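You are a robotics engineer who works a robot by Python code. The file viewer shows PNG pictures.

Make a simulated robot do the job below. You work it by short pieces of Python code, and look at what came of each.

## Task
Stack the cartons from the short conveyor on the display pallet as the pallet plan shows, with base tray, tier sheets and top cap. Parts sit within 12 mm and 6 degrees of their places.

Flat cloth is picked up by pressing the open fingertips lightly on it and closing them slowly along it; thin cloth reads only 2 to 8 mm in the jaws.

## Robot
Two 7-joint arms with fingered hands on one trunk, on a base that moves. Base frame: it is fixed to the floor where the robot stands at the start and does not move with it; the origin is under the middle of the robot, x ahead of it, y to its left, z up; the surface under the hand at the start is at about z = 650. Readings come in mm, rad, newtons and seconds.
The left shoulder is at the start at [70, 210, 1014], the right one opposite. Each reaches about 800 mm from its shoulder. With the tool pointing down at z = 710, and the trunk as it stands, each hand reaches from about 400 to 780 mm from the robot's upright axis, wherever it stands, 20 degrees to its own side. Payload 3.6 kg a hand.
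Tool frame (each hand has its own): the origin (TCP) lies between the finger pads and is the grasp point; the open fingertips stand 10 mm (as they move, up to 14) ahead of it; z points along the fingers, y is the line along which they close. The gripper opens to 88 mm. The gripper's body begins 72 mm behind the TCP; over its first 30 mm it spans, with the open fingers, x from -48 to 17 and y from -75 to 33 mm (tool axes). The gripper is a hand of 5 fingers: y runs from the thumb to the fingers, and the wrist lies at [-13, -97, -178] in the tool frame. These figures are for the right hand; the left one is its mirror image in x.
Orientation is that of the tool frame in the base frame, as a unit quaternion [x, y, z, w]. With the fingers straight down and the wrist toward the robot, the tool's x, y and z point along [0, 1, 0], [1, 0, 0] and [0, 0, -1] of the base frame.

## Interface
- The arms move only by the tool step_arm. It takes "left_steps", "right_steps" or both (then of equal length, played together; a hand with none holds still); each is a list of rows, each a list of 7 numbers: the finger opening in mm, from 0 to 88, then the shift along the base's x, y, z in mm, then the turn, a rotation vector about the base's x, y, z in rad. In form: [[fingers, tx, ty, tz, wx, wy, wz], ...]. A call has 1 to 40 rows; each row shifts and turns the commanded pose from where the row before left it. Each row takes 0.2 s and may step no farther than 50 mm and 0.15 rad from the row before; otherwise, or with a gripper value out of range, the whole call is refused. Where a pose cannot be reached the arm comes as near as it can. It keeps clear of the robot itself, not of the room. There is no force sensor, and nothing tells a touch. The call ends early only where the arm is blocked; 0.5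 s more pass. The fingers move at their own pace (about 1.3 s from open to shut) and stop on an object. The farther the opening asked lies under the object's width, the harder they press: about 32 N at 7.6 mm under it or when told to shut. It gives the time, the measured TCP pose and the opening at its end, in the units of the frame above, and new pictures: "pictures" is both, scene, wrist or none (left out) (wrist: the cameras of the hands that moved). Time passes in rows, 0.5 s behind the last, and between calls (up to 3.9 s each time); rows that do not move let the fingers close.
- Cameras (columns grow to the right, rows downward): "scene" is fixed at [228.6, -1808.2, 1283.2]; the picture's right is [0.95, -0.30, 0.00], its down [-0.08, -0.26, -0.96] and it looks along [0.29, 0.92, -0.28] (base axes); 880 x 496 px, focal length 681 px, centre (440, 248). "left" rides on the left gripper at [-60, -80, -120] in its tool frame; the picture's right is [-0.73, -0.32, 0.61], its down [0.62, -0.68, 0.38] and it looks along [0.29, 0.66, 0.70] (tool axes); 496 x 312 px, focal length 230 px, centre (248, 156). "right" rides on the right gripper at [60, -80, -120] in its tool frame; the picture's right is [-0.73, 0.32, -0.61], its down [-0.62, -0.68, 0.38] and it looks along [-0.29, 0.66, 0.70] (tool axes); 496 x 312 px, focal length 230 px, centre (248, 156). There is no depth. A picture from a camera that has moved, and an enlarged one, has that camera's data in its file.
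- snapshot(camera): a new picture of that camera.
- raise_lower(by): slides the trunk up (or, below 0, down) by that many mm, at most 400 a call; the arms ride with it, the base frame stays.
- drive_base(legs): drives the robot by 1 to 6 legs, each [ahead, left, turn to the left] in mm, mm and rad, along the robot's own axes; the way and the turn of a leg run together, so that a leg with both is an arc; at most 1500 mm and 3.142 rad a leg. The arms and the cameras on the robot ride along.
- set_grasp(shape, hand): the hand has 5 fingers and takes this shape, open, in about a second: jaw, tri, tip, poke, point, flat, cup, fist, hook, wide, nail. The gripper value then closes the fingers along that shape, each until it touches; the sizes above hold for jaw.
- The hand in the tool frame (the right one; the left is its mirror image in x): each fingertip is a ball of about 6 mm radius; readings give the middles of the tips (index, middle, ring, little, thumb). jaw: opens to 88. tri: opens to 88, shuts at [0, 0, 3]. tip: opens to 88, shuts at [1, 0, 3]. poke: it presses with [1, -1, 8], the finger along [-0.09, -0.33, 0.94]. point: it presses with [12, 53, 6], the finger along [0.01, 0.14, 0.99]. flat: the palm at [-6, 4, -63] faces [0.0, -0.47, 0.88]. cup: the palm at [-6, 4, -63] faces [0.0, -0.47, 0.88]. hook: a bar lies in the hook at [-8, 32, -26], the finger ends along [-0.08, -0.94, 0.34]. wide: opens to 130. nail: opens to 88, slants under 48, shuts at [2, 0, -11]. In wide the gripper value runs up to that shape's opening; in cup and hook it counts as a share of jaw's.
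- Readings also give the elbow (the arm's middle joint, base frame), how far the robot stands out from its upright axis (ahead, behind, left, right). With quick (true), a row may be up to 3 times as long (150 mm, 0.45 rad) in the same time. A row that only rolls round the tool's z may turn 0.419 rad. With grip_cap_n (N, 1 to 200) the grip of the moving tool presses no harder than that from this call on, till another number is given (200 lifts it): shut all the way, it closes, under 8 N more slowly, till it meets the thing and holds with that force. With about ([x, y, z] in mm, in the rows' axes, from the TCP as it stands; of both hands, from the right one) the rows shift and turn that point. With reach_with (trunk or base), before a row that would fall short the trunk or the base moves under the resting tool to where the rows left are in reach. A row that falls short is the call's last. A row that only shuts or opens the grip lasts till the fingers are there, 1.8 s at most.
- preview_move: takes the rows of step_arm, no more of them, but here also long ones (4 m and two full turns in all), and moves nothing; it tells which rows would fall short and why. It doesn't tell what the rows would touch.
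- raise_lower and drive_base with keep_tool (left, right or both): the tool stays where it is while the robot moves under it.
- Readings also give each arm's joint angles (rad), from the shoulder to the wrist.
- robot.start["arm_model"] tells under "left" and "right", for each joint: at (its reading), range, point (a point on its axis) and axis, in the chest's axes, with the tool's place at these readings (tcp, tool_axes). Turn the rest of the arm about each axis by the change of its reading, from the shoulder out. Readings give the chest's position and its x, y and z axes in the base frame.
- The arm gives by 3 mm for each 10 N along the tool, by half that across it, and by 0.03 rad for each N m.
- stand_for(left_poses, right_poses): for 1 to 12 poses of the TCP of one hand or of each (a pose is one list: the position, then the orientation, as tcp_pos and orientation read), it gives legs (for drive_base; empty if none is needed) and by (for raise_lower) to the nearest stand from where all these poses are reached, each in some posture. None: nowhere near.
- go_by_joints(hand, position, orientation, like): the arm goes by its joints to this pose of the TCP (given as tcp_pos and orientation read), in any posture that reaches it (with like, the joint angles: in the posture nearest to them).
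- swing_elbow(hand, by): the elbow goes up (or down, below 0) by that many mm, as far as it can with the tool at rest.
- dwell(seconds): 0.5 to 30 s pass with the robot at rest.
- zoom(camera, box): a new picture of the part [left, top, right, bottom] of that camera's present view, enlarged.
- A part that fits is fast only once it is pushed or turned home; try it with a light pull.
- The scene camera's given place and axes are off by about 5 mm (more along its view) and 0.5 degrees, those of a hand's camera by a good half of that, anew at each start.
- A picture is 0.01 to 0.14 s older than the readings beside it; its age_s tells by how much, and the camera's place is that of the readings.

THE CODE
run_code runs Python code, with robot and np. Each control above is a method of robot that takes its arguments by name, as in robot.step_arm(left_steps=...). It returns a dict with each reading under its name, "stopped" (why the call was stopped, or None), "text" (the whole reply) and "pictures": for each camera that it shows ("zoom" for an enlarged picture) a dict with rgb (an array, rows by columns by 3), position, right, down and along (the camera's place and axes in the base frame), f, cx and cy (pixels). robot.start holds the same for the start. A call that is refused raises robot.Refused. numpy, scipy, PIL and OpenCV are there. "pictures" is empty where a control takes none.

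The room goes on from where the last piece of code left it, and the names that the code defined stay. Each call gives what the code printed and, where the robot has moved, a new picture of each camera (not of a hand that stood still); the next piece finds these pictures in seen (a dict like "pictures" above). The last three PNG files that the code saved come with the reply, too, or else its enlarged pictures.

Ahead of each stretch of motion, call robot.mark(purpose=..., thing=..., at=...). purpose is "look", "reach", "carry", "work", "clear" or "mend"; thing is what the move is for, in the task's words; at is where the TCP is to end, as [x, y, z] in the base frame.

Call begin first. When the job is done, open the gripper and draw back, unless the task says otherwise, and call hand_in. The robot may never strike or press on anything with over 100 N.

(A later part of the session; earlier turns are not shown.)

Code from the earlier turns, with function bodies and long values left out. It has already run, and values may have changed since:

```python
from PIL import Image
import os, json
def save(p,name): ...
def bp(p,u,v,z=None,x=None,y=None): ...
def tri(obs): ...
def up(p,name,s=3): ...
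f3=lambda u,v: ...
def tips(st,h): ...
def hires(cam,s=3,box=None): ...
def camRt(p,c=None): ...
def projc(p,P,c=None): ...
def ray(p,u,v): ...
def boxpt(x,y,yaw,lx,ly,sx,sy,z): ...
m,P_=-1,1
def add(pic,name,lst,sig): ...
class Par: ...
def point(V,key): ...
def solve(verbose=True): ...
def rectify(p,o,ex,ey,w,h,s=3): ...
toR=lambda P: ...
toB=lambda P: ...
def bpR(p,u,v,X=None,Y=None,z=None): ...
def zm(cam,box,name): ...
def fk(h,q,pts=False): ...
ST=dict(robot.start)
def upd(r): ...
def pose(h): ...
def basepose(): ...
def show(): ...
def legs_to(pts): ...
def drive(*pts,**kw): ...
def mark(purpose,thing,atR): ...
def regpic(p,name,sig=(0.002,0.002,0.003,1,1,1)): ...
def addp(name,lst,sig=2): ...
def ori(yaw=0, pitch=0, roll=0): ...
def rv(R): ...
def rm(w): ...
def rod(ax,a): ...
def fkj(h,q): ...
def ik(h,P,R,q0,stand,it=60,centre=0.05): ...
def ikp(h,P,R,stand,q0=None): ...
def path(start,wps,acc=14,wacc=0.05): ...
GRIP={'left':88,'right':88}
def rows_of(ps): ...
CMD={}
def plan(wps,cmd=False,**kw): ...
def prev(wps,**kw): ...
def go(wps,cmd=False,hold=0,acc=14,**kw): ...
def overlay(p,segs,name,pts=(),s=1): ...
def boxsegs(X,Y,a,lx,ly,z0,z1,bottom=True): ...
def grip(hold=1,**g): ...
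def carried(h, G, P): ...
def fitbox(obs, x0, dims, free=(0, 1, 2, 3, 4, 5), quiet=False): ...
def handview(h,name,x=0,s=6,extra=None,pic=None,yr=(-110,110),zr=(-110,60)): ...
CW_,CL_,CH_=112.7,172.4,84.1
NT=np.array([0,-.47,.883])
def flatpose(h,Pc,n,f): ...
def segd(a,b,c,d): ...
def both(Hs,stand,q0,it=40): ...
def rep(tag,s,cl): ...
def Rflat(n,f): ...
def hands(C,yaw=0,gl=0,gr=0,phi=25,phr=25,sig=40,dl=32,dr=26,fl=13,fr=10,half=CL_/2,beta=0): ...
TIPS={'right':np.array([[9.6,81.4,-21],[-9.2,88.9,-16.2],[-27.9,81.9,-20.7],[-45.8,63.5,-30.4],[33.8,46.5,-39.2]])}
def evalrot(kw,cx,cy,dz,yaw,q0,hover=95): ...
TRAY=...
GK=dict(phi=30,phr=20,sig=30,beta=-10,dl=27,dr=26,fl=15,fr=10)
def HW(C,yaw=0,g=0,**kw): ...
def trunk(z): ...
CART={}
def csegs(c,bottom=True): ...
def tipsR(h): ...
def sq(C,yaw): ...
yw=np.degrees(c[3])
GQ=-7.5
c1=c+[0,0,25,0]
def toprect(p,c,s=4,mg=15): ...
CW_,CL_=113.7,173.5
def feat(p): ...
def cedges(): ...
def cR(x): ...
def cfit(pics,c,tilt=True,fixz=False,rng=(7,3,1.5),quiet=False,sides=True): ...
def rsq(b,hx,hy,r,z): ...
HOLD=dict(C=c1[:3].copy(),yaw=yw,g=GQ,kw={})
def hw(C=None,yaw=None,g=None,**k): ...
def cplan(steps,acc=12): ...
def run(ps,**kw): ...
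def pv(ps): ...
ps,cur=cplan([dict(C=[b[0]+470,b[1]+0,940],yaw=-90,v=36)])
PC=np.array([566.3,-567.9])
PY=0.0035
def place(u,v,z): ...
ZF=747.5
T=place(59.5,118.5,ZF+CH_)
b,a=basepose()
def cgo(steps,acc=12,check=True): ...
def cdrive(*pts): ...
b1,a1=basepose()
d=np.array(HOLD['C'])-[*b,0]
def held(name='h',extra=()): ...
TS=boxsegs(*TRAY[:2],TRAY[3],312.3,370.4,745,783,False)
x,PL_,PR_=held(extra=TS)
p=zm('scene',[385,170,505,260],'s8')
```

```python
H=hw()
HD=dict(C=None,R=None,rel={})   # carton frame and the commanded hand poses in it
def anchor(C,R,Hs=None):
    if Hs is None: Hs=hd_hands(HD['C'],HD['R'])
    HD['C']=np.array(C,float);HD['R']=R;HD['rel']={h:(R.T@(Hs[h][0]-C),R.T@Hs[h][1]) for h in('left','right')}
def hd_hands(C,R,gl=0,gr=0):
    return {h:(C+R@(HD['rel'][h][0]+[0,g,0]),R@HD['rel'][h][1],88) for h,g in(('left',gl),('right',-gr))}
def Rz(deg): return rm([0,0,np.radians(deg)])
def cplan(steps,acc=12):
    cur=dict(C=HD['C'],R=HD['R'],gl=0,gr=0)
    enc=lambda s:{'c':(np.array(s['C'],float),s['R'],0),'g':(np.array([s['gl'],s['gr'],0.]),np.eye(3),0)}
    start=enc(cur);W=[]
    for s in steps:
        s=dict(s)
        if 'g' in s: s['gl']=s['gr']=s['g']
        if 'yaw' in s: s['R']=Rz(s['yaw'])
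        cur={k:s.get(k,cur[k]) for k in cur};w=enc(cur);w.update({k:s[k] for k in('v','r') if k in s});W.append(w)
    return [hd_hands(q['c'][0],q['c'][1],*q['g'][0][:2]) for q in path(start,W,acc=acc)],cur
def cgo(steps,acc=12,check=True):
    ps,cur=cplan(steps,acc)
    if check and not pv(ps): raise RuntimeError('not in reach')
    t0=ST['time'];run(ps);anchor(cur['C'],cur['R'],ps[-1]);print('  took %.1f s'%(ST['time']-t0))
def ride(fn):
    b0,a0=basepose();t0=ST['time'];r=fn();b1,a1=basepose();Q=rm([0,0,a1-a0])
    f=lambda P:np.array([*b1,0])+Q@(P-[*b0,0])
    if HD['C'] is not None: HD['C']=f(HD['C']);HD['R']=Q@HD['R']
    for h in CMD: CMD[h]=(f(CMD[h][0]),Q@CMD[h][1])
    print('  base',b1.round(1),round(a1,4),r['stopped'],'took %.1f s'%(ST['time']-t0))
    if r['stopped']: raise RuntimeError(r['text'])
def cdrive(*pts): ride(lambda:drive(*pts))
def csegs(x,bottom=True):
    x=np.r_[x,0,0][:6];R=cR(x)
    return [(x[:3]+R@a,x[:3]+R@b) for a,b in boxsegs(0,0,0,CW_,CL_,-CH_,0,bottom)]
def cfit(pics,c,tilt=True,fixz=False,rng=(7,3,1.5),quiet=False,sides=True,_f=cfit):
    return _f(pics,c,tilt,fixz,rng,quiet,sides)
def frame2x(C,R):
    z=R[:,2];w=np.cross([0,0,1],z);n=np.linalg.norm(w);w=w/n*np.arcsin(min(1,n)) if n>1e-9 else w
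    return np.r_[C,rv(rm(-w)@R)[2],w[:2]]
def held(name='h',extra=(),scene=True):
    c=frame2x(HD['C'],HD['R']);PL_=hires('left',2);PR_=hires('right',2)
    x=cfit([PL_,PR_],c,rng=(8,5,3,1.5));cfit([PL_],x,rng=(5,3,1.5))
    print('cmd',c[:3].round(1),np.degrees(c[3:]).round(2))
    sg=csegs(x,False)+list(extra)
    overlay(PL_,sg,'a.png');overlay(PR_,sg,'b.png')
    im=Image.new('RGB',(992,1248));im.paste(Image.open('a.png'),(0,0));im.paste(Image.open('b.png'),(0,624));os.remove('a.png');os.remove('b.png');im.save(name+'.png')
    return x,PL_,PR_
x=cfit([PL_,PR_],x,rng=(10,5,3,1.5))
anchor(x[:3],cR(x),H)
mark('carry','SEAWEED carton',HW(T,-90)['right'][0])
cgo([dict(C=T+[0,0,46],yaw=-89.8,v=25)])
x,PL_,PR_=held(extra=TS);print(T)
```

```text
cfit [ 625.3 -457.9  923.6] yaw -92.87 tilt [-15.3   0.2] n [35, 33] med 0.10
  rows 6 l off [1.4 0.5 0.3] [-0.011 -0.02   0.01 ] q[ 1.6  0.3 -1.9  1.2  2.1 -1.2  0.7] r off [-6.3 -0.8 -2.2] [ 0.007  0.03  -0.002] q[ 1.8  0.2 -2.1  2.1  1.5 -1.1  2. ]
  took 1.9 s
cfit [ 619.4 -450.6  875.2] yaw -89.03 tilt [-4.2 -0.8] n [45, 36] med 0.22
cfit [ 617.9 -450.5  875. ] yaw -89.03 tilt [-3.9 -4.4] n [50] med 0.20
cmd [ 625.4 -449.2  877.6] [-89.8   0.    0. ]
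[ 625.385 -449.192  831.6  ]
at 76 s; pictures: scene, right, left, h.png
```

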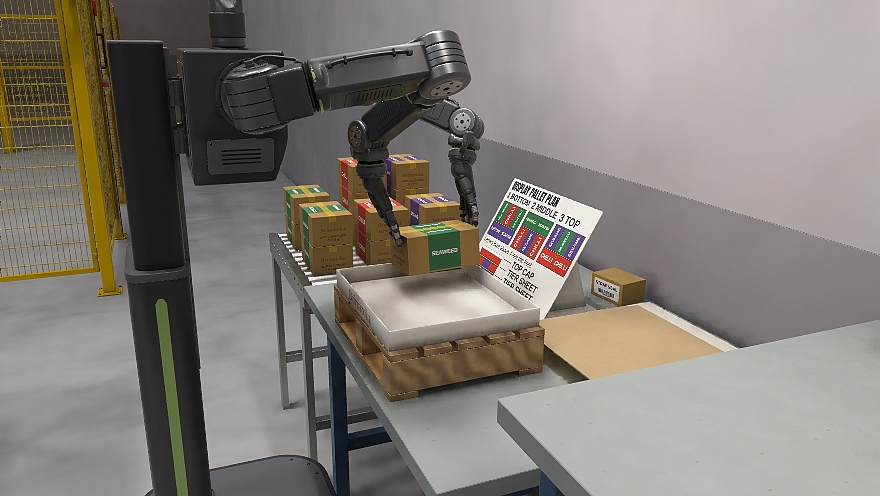

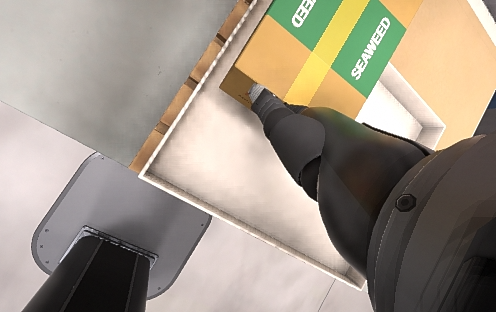

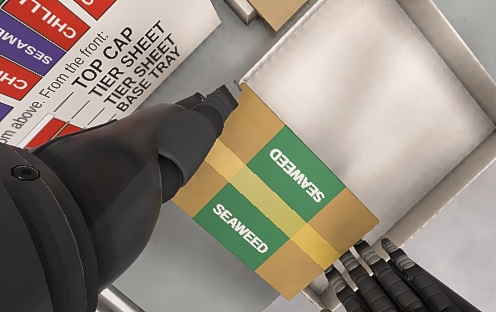

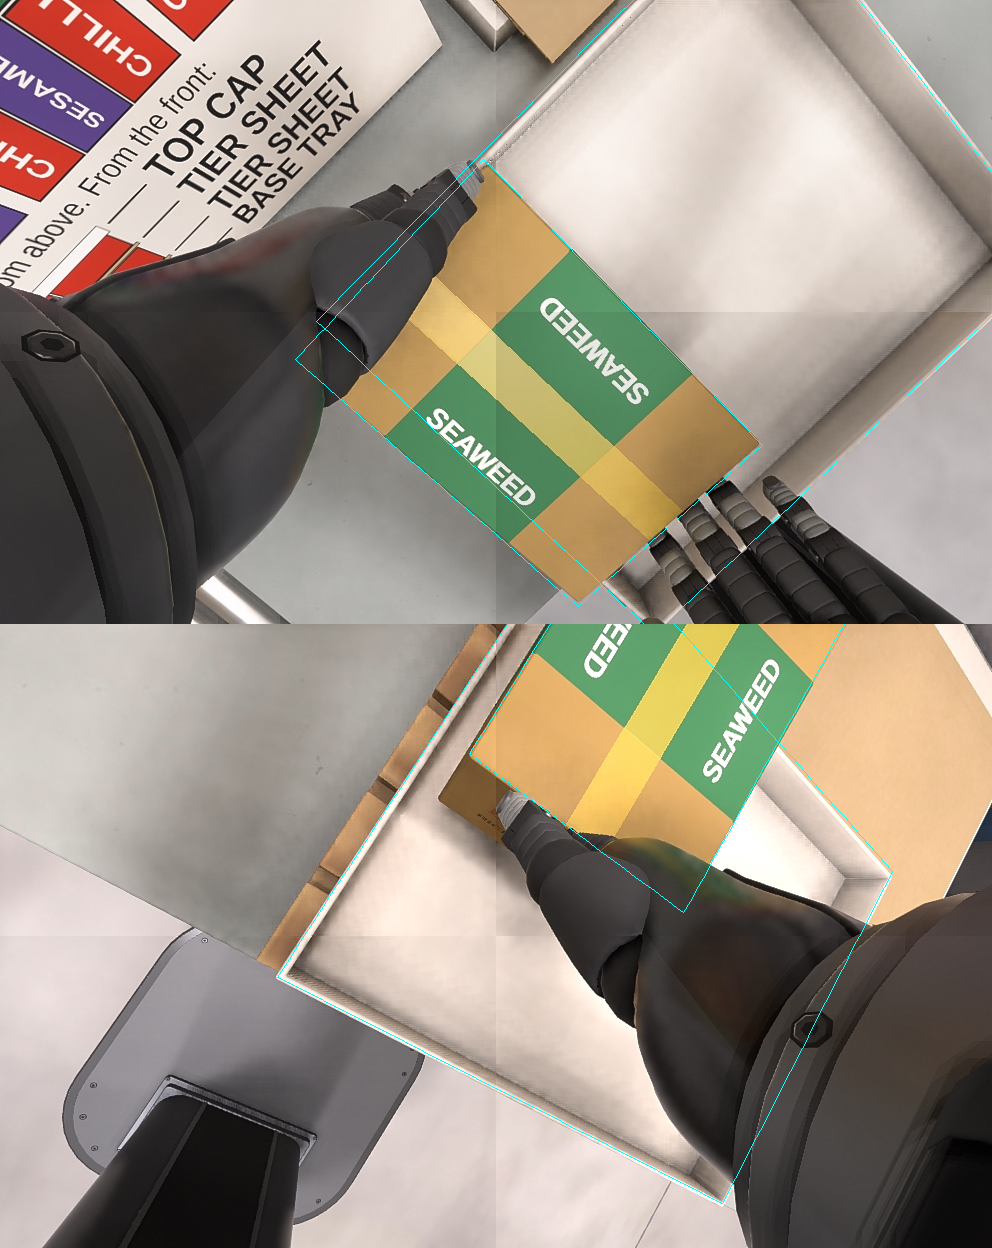

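```python
def sq(x):
    x=np.r_[x,0,0][:6];R=cR(x)
    for h in('left','right'):
        print(' ',h,'tips in carton frame',((tipsR(h)-x[:3])@R).round(1).tolist(),'give',((np.array(ST[h+'_fingertips'])-TIPS[h])@NT).round(1))
sq(x)
p=zm('scene',[375,190,495,280],'s8');cfit([p],x);overlay(p,csegs(x),'s8.png')
p=zm('left',[290,210,430,312],'l8')
```

```text
left tips in carton frame [[26.2, 87.5, -4.6], [9.6, 91.6, -17.5], [-11.3, 89.8, -13.1], [-31.8, 87.9, 3.2], [42.1, 82.6, 37.0]] give [3.1 0.9 2.9 2.1 0. ]
  right tips in carton frame [[-8.5, -90.8, -11.8], [11.6, -92.3, -20.7], [28.2, -92.9, -13.2], [45.9, -103.4, 5.0], [-33.3, -100.6, 24.9]] give [ 3.1  4.7  0.3 -0.9 -1.1]
cfit [ 628.7 -430.6  870.6] yaw -88.99 tilt [-3.8 -1. ] n [58] med 0.30
at 76 s; pictures: s8.png, l8.png
```

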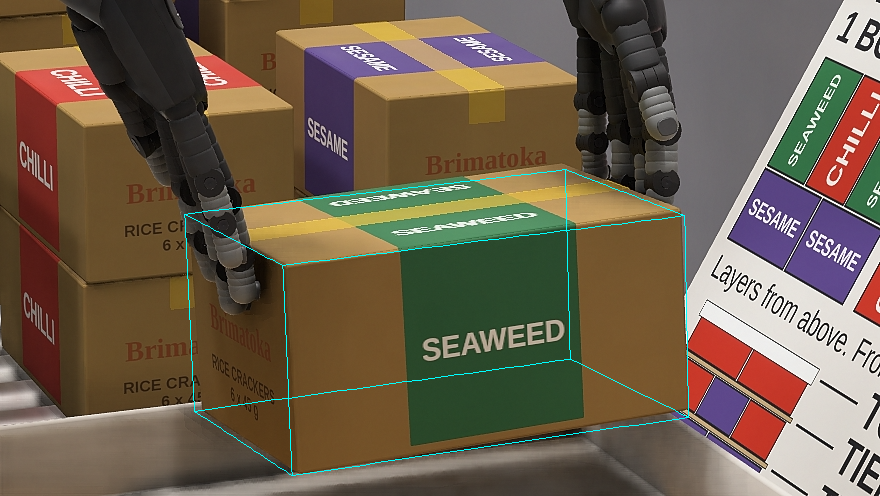

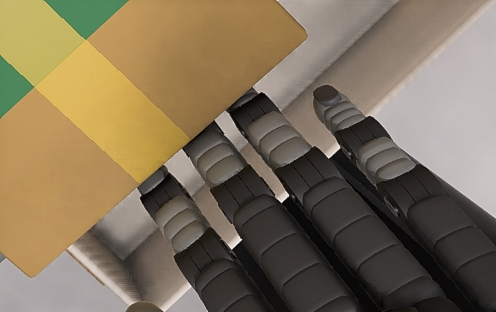

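```python
x[0]+=0.7
anchor(x[:3],cR(x))
mark('carry','SEAWEED carton',HW(T,-90)['right'][0])
cgo([dict(C=T+[-1,-1,30],yaw=-89.8,v=14,r=8),dict(C=T+[-0.5,0,-0.5],v=12)])
x,PL_,PR_=held(extra=TS);print(T);sq(x)
```

```text
rows 6 l off [ 4.3 -1.2  0.3] [-0.006 -0.03   0.002] q[ 1.5  0.2 -2.   1.   2.  -1.3  0.7] r off [-7.8 -1.2 -1.4] [ 0.005  0.022 -0.002] q[ 1.6  0.2 -2.1  2.1  1.3 -1.1  2. ]
  took 1.9 s
cfit [ 631.4 -450.4  834.1] yaw -90.62 tilt [-2.1  1.4] n [34, 36] med 0.23
cfit [ 629.1 -450.3  832.2] yaw -90.63 tilt [-1.8 -2.1] n [50] med 0.21
cmd [ 624.9 -449.2  831.1] [-89.8   0.    0. ]
[ 625.385 -449.192  831.6  ]
  left tips in carton frame [[26.6, 89.5, -6.6], [8.0, 90.1, -19.5], [-11.7, 90.3, -13.4], [-32.9, 86.2, 5.1], [43.0, 77.8, 34.5]] give [-2.2 -0.5 -1.1 -0.6  0. ]
  right tips in carton frame [[-7.9, -99.1, -15.6], [11.4, -92.8, -23.0], [28.6, -100.7, -18.3], [47.1, -111.5, -1.1], [-31.3, -110.4, 21.6]] give [ 3.1 -2.6  0.3 -0.9 -1.1]
at 78 s; pictures: scene, right, left, h.png
```

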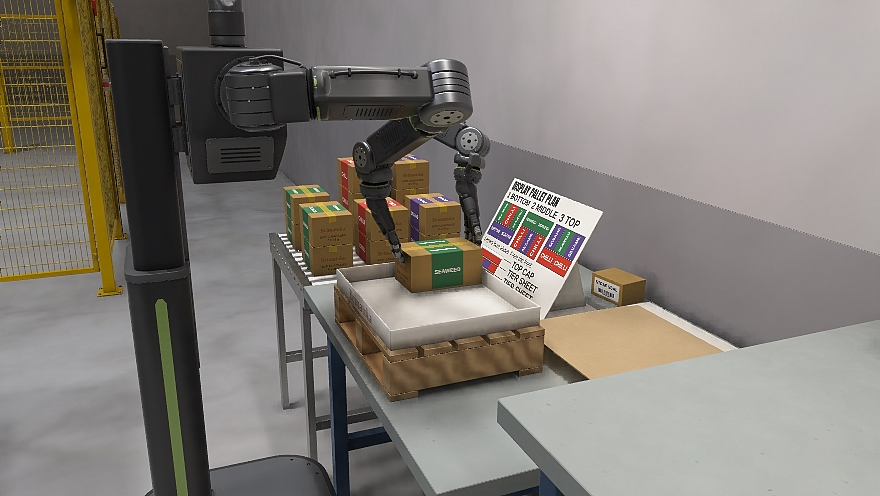

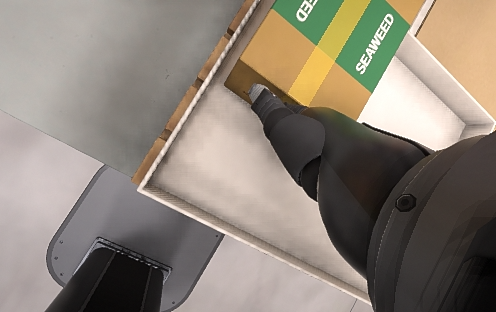

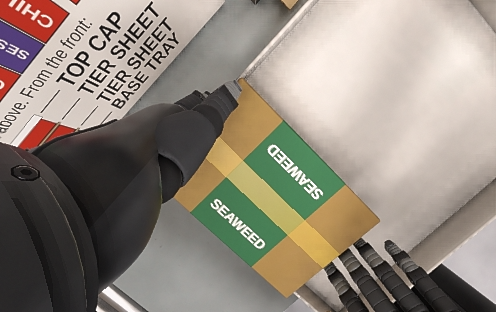

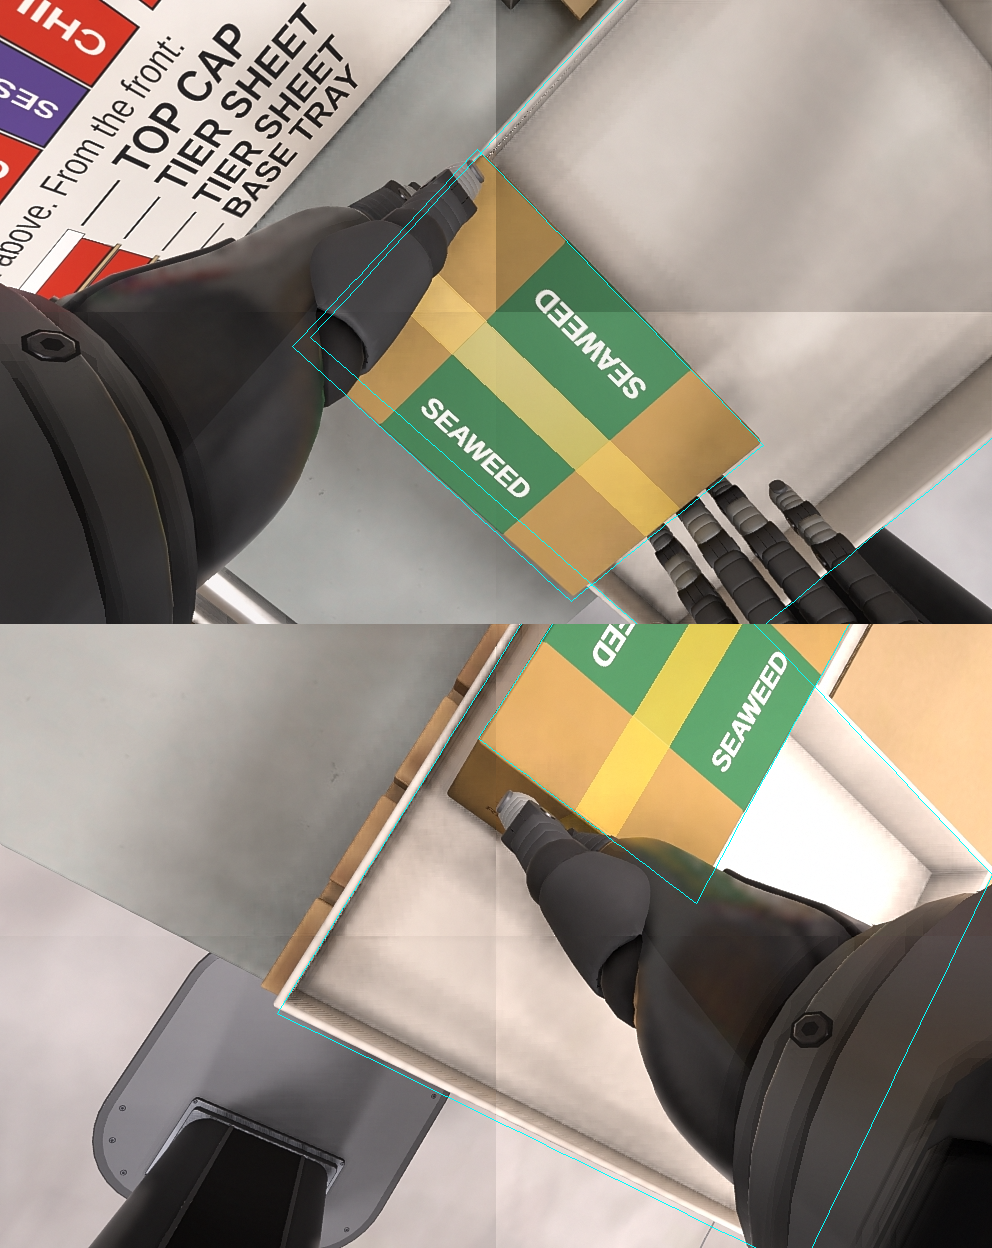

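```python
for i in range(2):
    r=upd(robot.dwell(seconds=0.5));print(ST['time'])
    for h in('left','right'): print(' ',h,pose(h)[0].round(1),(np.array(ST[h+'_fingertips'])-TIPS[h])[:4].round(1).tolist(),ST[h+'_joint angles'])
    p=robot.snapshot(camera='left')['pictures']['left'];p['cam']='left';cfit([p],x,tilt=False,fixz=True)
```

```text
78.5
  left [ 652.3 -454.   873.7] [[-0.4, -1.5, 1.6], [0.6, 0.6, 0.1], [0.9, -0.5, 2.0], [1.8, 0.3, -0.6]] [1.506, 0.166, -1.962, 1.03, 2.042, -1.258, 0.67]
  right [ 457.  -442.3  850.1] [[0.0, -2.2, 2.3], [-0.3, 0.4, 0.8], [0.9, -0.2, 0.2], [0.5, 0.7, -0.7]] [1.632, 0.225, -2.11, 2.07, 1.312, -1.066, 2.037]
cfit [ 625.9 -446.1  827.2] yaw -89.80 tilt [-0. -0.] n [50] med 0.19
79.3
  left [ 651.6 -454.2  873.5] [[0.3, -1.4, 1.4], [-1.8, -1.2, 0.0], [0.9, -0.5, 2.0], [0.2, 1.6, -1.0]] [1.504, 0.168, -1.96, 1.03, 2.046, -1.262, 0.67]
  right [ 456.9 -442.1  850.1] [[0.5, -1.9, 1.9], [0.4, -0.4, 1.2], [0.9, -0.2, 0.2], [0.5, 0.7, -0.7]] [1.632, 0.227, -2.11, 2.068, 1.318, -1.065, 2.032]
cfit [ 623.2 -445.9  827.9] yaw -90.19 tilt [-0. -0.] n [50] med 0.20
at 79 s; pictures: scene, left
```

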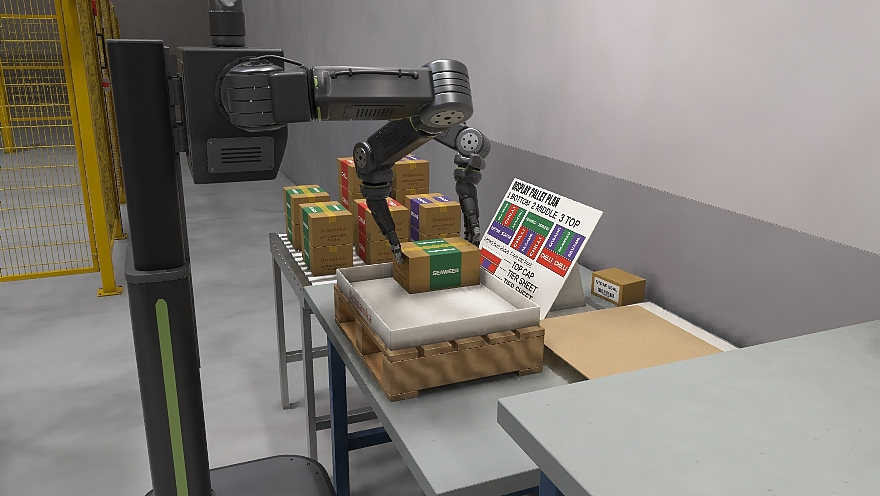

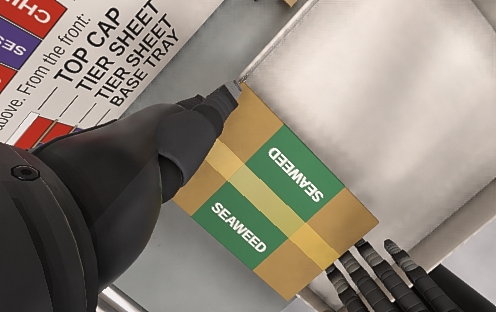

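```python
GK.update(dl=36,dr=34,fl=9,fr=8)
def goc(wps,acc=14,check=True):
    ps=path({h:(CMD[h][0],CMD[h][1],88) for h in('left','right')},wps,acc=acc)
    if check and not pv(ps): raise RuntimeError('not in reach')
    t0=ST['time'];run(ps);print('  took %.1f s'%(ST['time']-t0))
def release(g,relC,znext,up=62,yaw=None,gl=None):
    C,R=HD['C'],HD['R'];b,a=basepose();B=np.array([*b,0]);N=B+[*relC,znext]
    gl=g if gl is None else gl
    W=[dict(hd_hands(C,R,gl,g),v=10,r=5),dict(hd_hands(C+[0,0,up],R,gl,g),r=25,v=30)]
    if yaw is not None:
        for k in(1/3,2/3): W.append(HW(C+[0,0,up]+(N-C-[0,0,up])*k,yaw*(1-k),14,r=80))
    W.append(HW(N,0,14));goc(W);HD['C']=None
c=CART['BR2']=np.array([673.1,305.2,903.6,np.radians(1.0)])
mark('clear','SEAWEED carton',HW([*(basepose()[0]+[610,60]),965])['right'][0])
release(18,(610,60),965,yaw=-90)
PLACED={}
def look(keys,extra=(),name='k'):
    PL_=hires('left',2);PR_=hires('right',2);PS_=hires('scene',4,[320,140,560,350])
    sg=list(extra)
    for k in keys:
        print(k,end=' ');x=cfit([PL_,PR_,PS_],PLACED[k],tilt=False,fixz=True,rng=(8,4,2));PLACED[k]=x[:4];sg+=csegs(x,False)
        d=(x[:2]-PC)@rm([0,0,PY])[:2,:2];print('    u,v',d.round(1))
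    overlay(PL_,sg,'a.png');overlay(PR_,sg,'b.png');overlay(PS_,sg,name+'s.png')
    im=Image.new('RGB',(992,1248));im.paste(Image.open('a.png'),(0,0));im.paste(Image.open('b.png'),(0,624));os.remove('a.png');os.remove('b.png');im.save(name+'.png')
    return PL_,PR_,PS_
PLACED['1GL']=np.r_[T,-np.pi/2]
_=look(['1GL'],TS)
```

```text
rows 19 l off [-1.9  0.7 -1.3] [-0.002  0.     0.005] q[ 1.9  0.7 -2.1  1.8  1.4 -0.7  2.6] r off [-2.1 -2.  -1.2] [-0.005  0.006  0.005] q[ 1.9  0.4 -2.1  1.5  1.6 -1.  -0.4]
  took 4.6 s
1GL cfit [ 626.2 -449.2  833.7] yaw -86.52 tilt [-0.  0.] n [15, 11, 43] med 0.34
    u,v [ 60.3 118.5]
at 84 s; pictures: scene, right, left, ks.png, k.png
```

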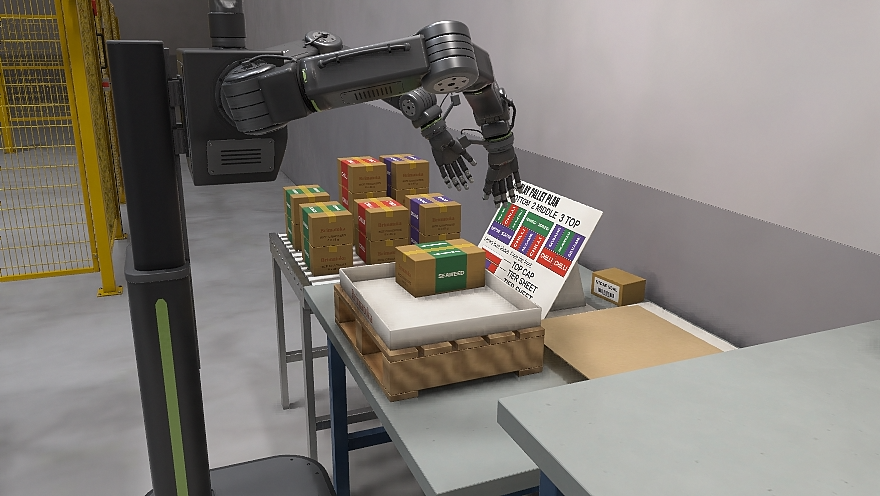

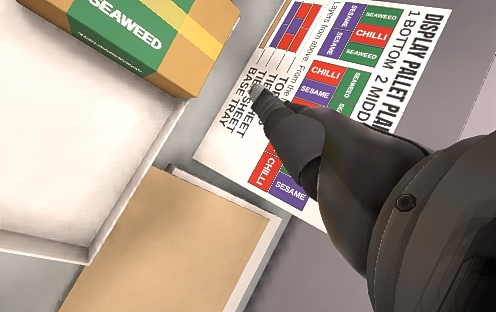

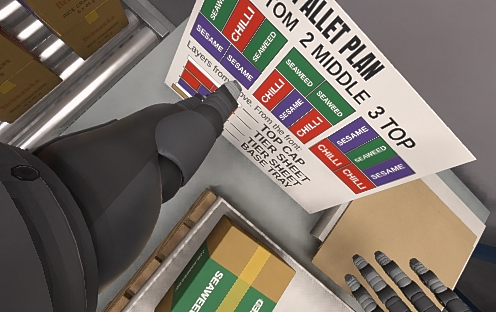

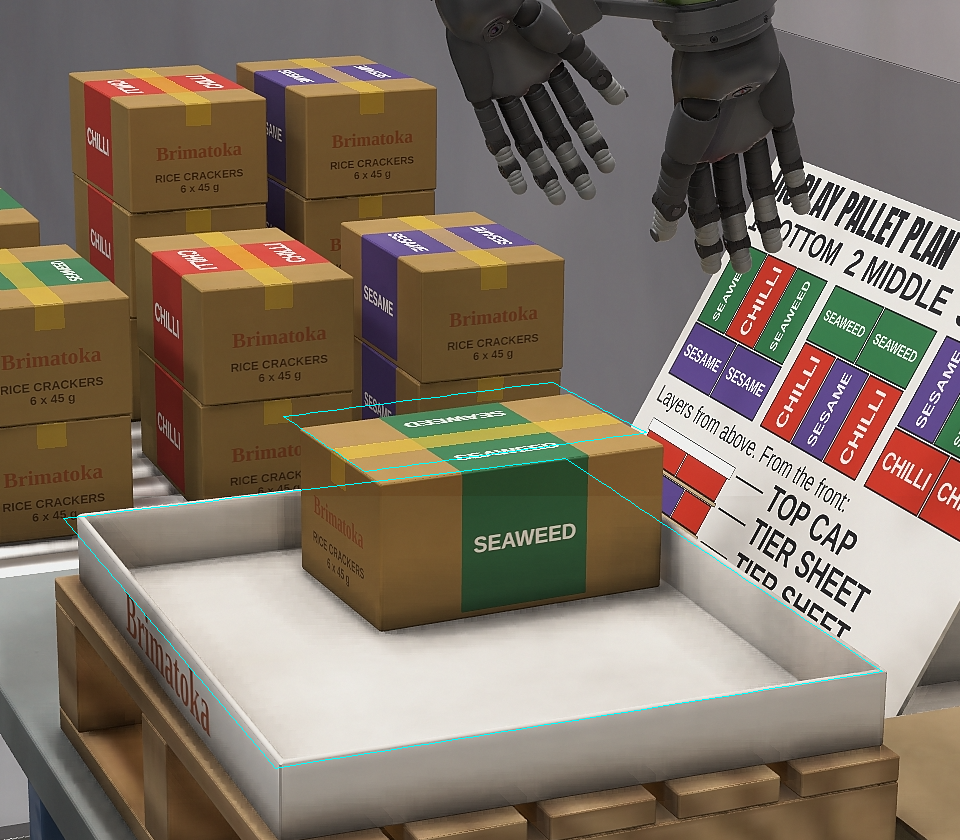

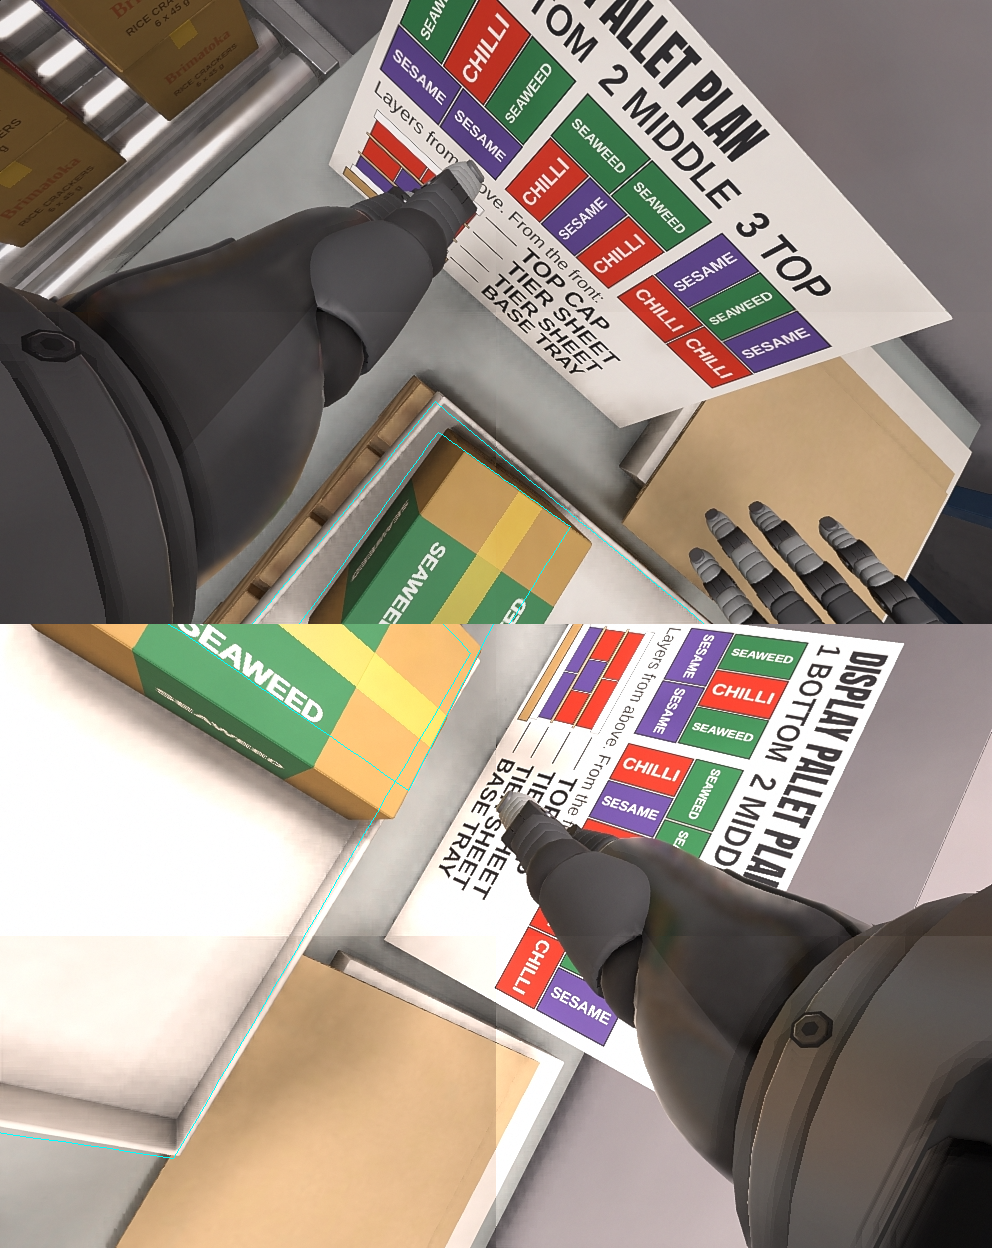

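```python
PL_,PR_,PS_=_
xb=fitbox([(PS_,m,1,1,302,431),(PS_,m,m,1,381,480),(PS_,1,m,1,663,441),(PS_,1,1,1,571,393),(PS_,m,m,0,385,631),(PS_,1,m,0,660,585),(PL_,1,1,1,464,453),(PL_,1,m,1,591,541),(PR_,1,m,1,397,819-624)],[626,-470,747,0,0,0],(CL_,CW_,CH_),free=(0,1,2,3))
x=cfit([PL_,PR_,PS_],[xb[0],xb[1],xb[2]+CH_,xb[3]-np.pi/2],tilt=False)
xt=fitbox([(PS_,m,1,1,76,515),(PS_,m,m,1,281,768),(PS_,1,m,1,886,671),(PL_,1,1,1,440,392),(PR_,1,m,1,179,1158-624)],TRAY,(312.3,370.4,38),free=(0,1,3))
print(np.degrees(xt[3]),TRAY)
```

```text
fit [ 627.952 -469.271  749.476    0.07     0.       0.   ] res mm [-2.  -2.3  0.8  1.8  1.2  0.9 -1.7 -1.1 -1.3  0.3  0.5 -0.4 -1.1 -2.4  1.1 -0.1 -1.3  2.1]
cfit [ 627.5 -470.5  833.6] yaw -86.53 tilt [-0. -0.] n [40, 13, 84] med 0.39
fit [ 571.366 -565.024  745.038   -0.009    0.       0.   ] res mm [-0.6 -0.  -1.  -2.   0.4 -0.3  1.   1.4  0.9  0.1]
-0.4906153051407589 [ 566.211 -567.821  745.038    0.004    0.       0.   ]
at 84 s; pictures: none, as the robot has not moved
```

```python
TRAY=xt.copy();TS=boxsegs(*TRAY[:2],TRAY[3],312.3,370.4,745,783,False)
c=np.r_[x[:2],832.5,x[3]];yw=np.degrees(c[3]);N=np.r_[basepose()[0]+[610,60],965]
mark('mend','SEAWEED carton',HW(c[:3],yw)['right'][0])
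up_=c[:3]+[0,0,65]
goc([HW(N+(up_-N)*k,yw*k,14,r=80) for k in(1/3,2/3)]+[HW(up_,yw,14,r=25),HW(c[:3],yw,9,v=25,r=6),HW(c[:3],yw,-4.5,v=5)])
def probe(c,n=3,g=88):
    for i in range(n):
        if i or g!=88: upd(robot.step_arm(left_steps=[[g,0,0,0,0,0,0]],right_steps=[[g,0,0,0,0,0,0]]))
        p=robot.snapshot(camera='left')['pictures']['left'];p['cam']='left';x=cfit([p],c,quiet=True)
        print('t',ST['time'],'carton',x[:3].round(1),np.degrees(x[3:]).round(1),*['| %s off %s give %s op %s'%(h[0],(pose(h)[0]-CMD[h][0]).round(1),((np.array(ST[h+'_fingertips'])-TIPS[h])@NT).round(1)[:4],ST[h+'_opening']) for h in('left','right')])
    return x
x=probe(c,4)
```

```text
rows 19 l off [ 2.1 -0.2 -1.2] [-0.004 -0.005  0.004] q[ 1.3  0.3 -1.8  1.1  2.1 -1.1  0.4] r off [-3.9 -0.6 -1.7] [0.001 0.008 0.   ] q[ 1.6 -0.  -2.2  1.9  1.5 -1.3  2. ]
  took 4.3 s
t 88.2 carton [ 624.3 -468.6  834.5] [-86.3  -0.4  -3.9] | l off [ 2.1 -0.2 -1.2] give [-3.4 -1.1  0.   0.2] op 0.1 | r off [-3.9 -0.6 -1.7] give [ 2.2  2.6  0.3 -0.9] op 0.2
t 89.2 carton [ 622.2 -468.4  834.4] [-86.1  -0.3  -3.9] | l off [ 2.4 -0.2 -1.2] give [ 0.8  1.6 -1.1  0.7] op 80.7 | r off [-4.2 -0.6 -1.6] give [ 5.   5.8  0.3 -0.9] op 0.2
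t 90.0 carton [ 625.9 -468.1  834.7] [-86.3  -0.3  -4.2] | l off [ 2.4 -0.  -1.1] give [-0.7 -1.2  0.1 -0.7] op 0.0 | r off [-4.3  0.1 -1.6] give [ 3.8  2.8  0.3 -0.9] op 0.2
t 91.0 carton [ 626.3 -468.1  834.6] [-86.2  -0.3  -4.9] | l off [ 2.8  0.5 -0.6] give [ 0.2 -1.1  0.2 -0.2] op 0.0 | r off [-4.4 -0.2 -1.6] give [ 3.8 -0.3  0.3 -0.9] op 0.2
at 91 s; pictures: scene, right, left
```

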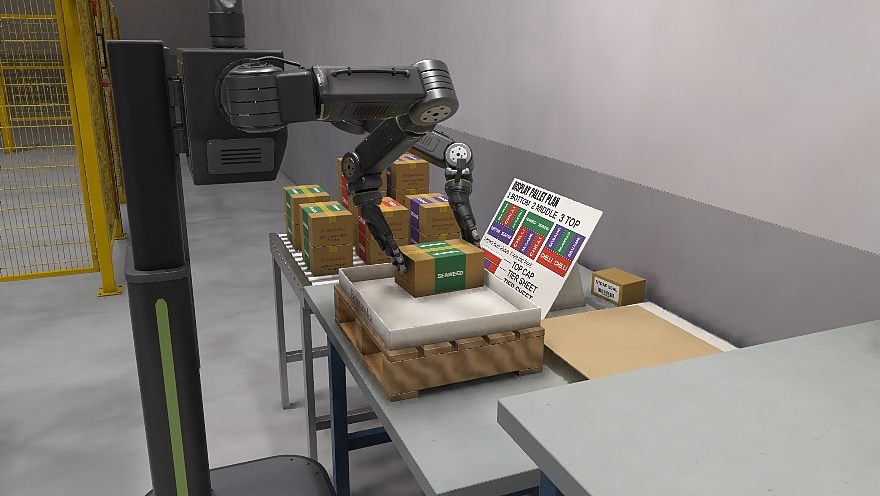

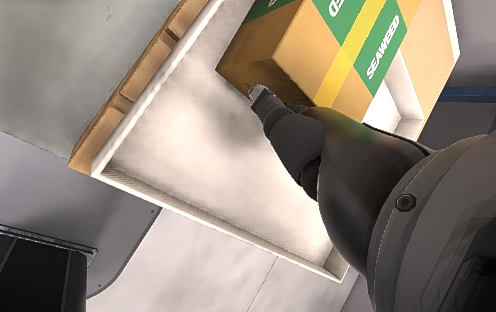

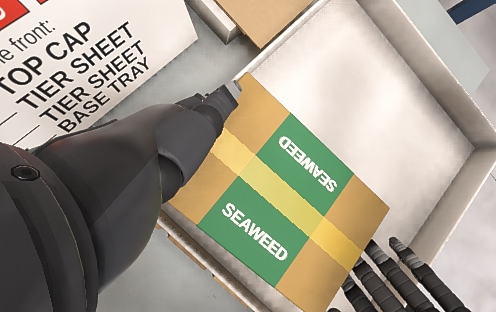

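```python
upd(robot.step_arm(left_steps=[[0,0,0,0,0,0,0]],right_steps=[[0,0,0,0,0,0,0]],grip_cap_n=20))
x=probe(c,4,g=0)
print(ST['left_fingertips'],ST['right_fingertips'])
```

```text
t 97.5 carton [ 624.7 -469.2  835.1] [-86.2  -0.4  -4.5] | l off [ 2.9  0.2 -0.5] give [ 0.5 -1.1  0.2  0. ] op 0.0 | r off [-4.9 -0.3 -1.8] give [ 5.7  0.6  0.3 -0.9] op 0.2
t 97.9 carton [ 625.4 -469.2  834.7] [-86.1  -0.4  -4.4] | l off [ 3.2  0.1 -0.5] give [ 0.5 -1.1  0.2  0. ] op 0.0 | r off [-5.1 -0.  -2.7] give [ 3.6 -0.9  0.3 -0.9] op 0.2
t 98.7 carton [ 625.  -469.3  834.8] [-86.2  -0.3  -4.3] | l off [ 3.   0.  -0.5] give [ 0.5 -1.1  0.2  0. ] op 0.0 | r off [-4.8 -1.2 -2. ] give [ 4.4  0.3  0.3 -0.9] op 0.2
t 99.4 carton [ 624.6 -469.4  834.9] [-86.3  -0.3  -4.3] | l off [ 2.9 -0.1 -0.5] give [ 0.5 -1.1  0.2  0. ] op 80.8 | r off [-4.5 -1.3 -2.1] give [ 3.   1.1  0.3 -0.9] op 0.2
[[-9.8, 80.8, -20.7], [8.6, 88.9, -17.4], [28.6, 82.1, -20.4], [46.1, 63.6, -30.3], [-33.8, 46.5, -39.2]] [[10.0, 78.8, -19.0], [-8.6, 88.7, -15.1], [-27.0, 81.7, -20.5], [-45.3, 64.2, -31.1], [34.1, 47.5, -39.9]]
at 99 s; pictures: scene, left
```

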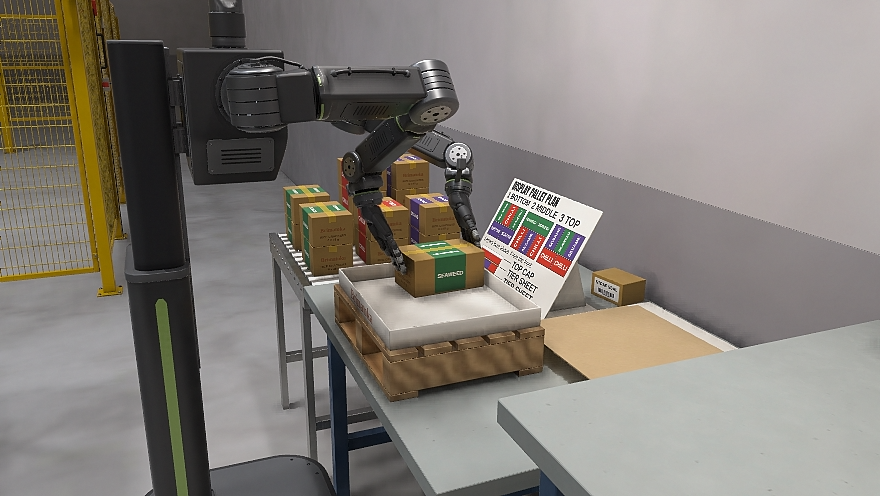

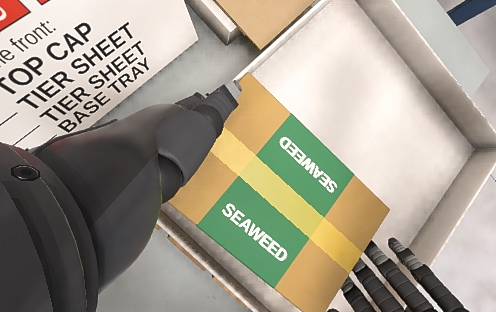

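```python
GV=0
def HW(C,yaw=0,g=0,**kw):
    k=dict(GK,gl=g,gr=g);k.update({a:b for a,b in kw.items() if a not in('v','r')})
    H=hands(C,yaw,**k);w={h:(H[h][0],H[h][1],GV) for h in H};w.update({a:b for a,b in kw.items() if a in('v','r')});return w
def hd_hands(C,R,gl=0,gr=0):
    return {h:(C+R@(HD['rel'][h][0]+[0,g,0]),R@HD['rel'][h][1],GV) for h,g in(('left',gl),('right',-gr))}
def goc(wps,acc=14,check=True):
    ps=path({h:(CMD[h][0],CMD[h][1],GV) for h in('left','right')},wps,acc=acc)
    if check and not pv(ps): raise RuntimeError('not in reach')
    t0=ST['time'];run(ps);print('  took %.1f s'%(ST['time']-t0))
def tplace(u,v,z=832.5): return np.r_[TRAY[:2]+(rm([0,0,TRAY[3]])@[u,v,0])[:2],z]
T=tplace(57,117);ty=np.degrees(TRAY[3])-90
anchor(np.array([626.5,-470,832.5]),Rz(-86.4),CMD)
mark('mend','SEAWEED carton',HW(T,ty)['right'][0])
cgo([dict(g=-3.5,v=4,r=0),dict(C=HD['C']+[0,0,8],v=8,r=4),dict(C=T+[0,-3,8],yaw=ty,v=10)])
def probe(c,n=3):
    for i in range(n):
        if i: upd(robot.dwell(seconds=0.7))
        p=robot.snapshot(camera='left')['pictures']['left'];p['cam']='left';x=cfit([p],c,quiet=True)
        print('t',ST['time'],'carton',x[:3].round(1),np.degrees(x[3:]).round(1),*['| %s off %s give %s op %s'%(h[0],(pose(h)[0]-CMD[h][0]).round(1),((np.array(ST[h+'_fingertips'])-TIPS[h])@NT).round(1)[:4],ST[h+'_opening']) for h in('left','right')])
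    return x
x=probe(frame2x(HD['C'],HD['R']),4);print(HD['C'])
```

```text
rows 6 l off [ 3.   0.2 -0.5] [-0.005 -0.012  0.023] q[ 1.3  0.4 -1.8  1.1  2.1 -1.2  0.4] r off [-7.5 -1.2 -2.6] [ 0.002  0.033 -0.004] q[ 1.6 -0.  -2.1  1.8  1.5 -1.4  2. ]
  took 1.8 s
t 101.2 carton [ 625.3 -446.   840.7] [-90.5  -4.7  -6.6] | l off [ 3.   0.2 -0.5] give [ 0.5 -1.1  0.2  0.1] op 80.8 | r off [-7.5 -1.2 -2.6] give [ 5.3  2.8  0.3 -0.9] op 0.2
t 101.9 carton [ 627.7 -446.6  841.3] [-90.5  -5.1  -6.7] | l off [ 3.5  0.6 -1. ] give [ 1.  -1.1  0.2  0.8] op 80.8 | r off [-7.2 -0.8 -2.8] give [ 5.3  2.8  0.3 -0.9] op 0.2
t 102.6 carton [ 627.7 -446.8  842.3] [-90.3  -5.5  -6.7] | l off [ 5.5  1.4 -0.3] give [ 0.1 -1.1  0.2 -0.2] op 0.0 | r off [-7.9 -0.9 -3. ] give [ 5.3  0.8  0.3 -0.9] op 0.2
t 103.3 carton [ 626.5 -447.1  841.8] [-90.5  -5.2  -6.6] | l off [ 5.2  1.3 -0.2] give [ 0.1 -1.1  0.2  0.1] op 0.0 | r off [-7.4 -0.9 -2.7] give [ 3.8  1.2  0.3 -0.9] op 0.2
[ 629.366 -451.516  840.5  ]
at 103 s; pictures: scene, right, left
```

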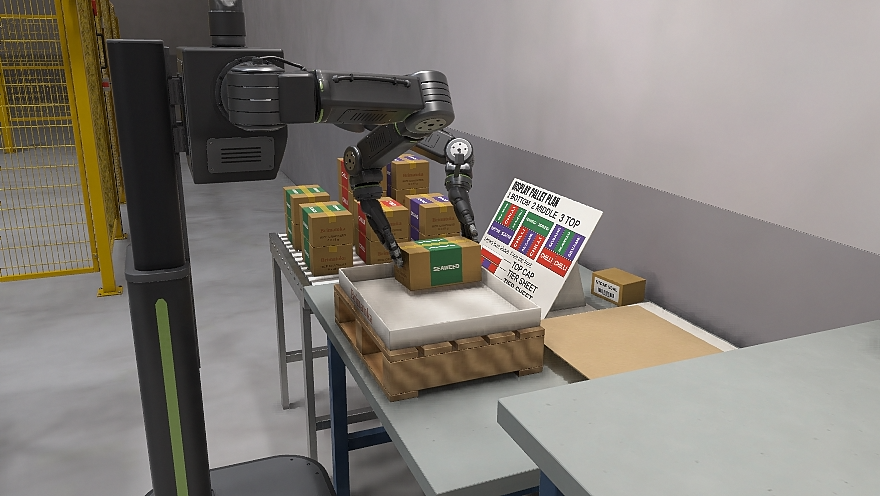

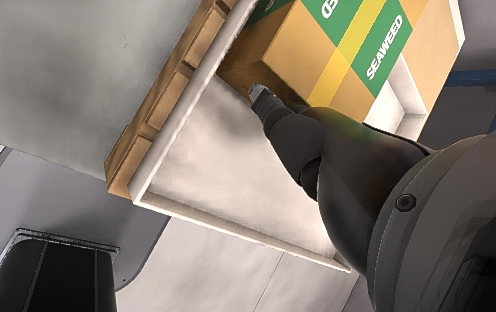

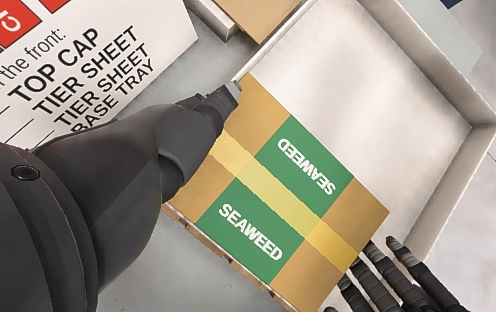

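```python
cgo([dict(C=T+[0,-1,-0.5],v=6,r=0),dict(g=10,v=4,r=3),dict(g=20,v=8)])
x=probe(frame2x(HD['C'],HD['R']),1)
x,PL_,PR_=held(extra=TS);print(T,ty)
```

```text
rows 8 l off [-0.8  1.3 -0.9] [-0.006  0.001  0.003] q[ 1.3  0.3 -1.7  0.9  2.1 -1.2  0.3] r off [-2.7 -1.3 -2.1] [0.001 0.013 0.003] q[ 1.5 -0.1 -2.1  1.8  1.4 -1.4  2.1]
  took 2.3 s
t 105.6 carton [ 629.  -445.9  834.5] [-91.1  -0.8  -3.2] | l off [-0.8  1.3 -0.9] give [11.  -1.1  0.2  2.1] op 80.7 | r off [-2.7 -1.3 -2.1] give [  3.8 -13.1   0.3  -0.9] op 0.2
cfit [ 627.6 -446.6  830.6] yaw -91.09 tilt [-1.5 -0.6] n [50, 23] med 0.36
cfit [ 628.2 -446.4  832.4] yaw -91.27 tilt [-0.4 -1.1] n [50] med 0.10
cmd [ 629.4 -449.5  832. ] [-90.49   0.     0.  ]
[ 629.366 -448.516  832.5  ] -90.49061530514076
at 106 s; pictures: scene, right, left, h.png
```

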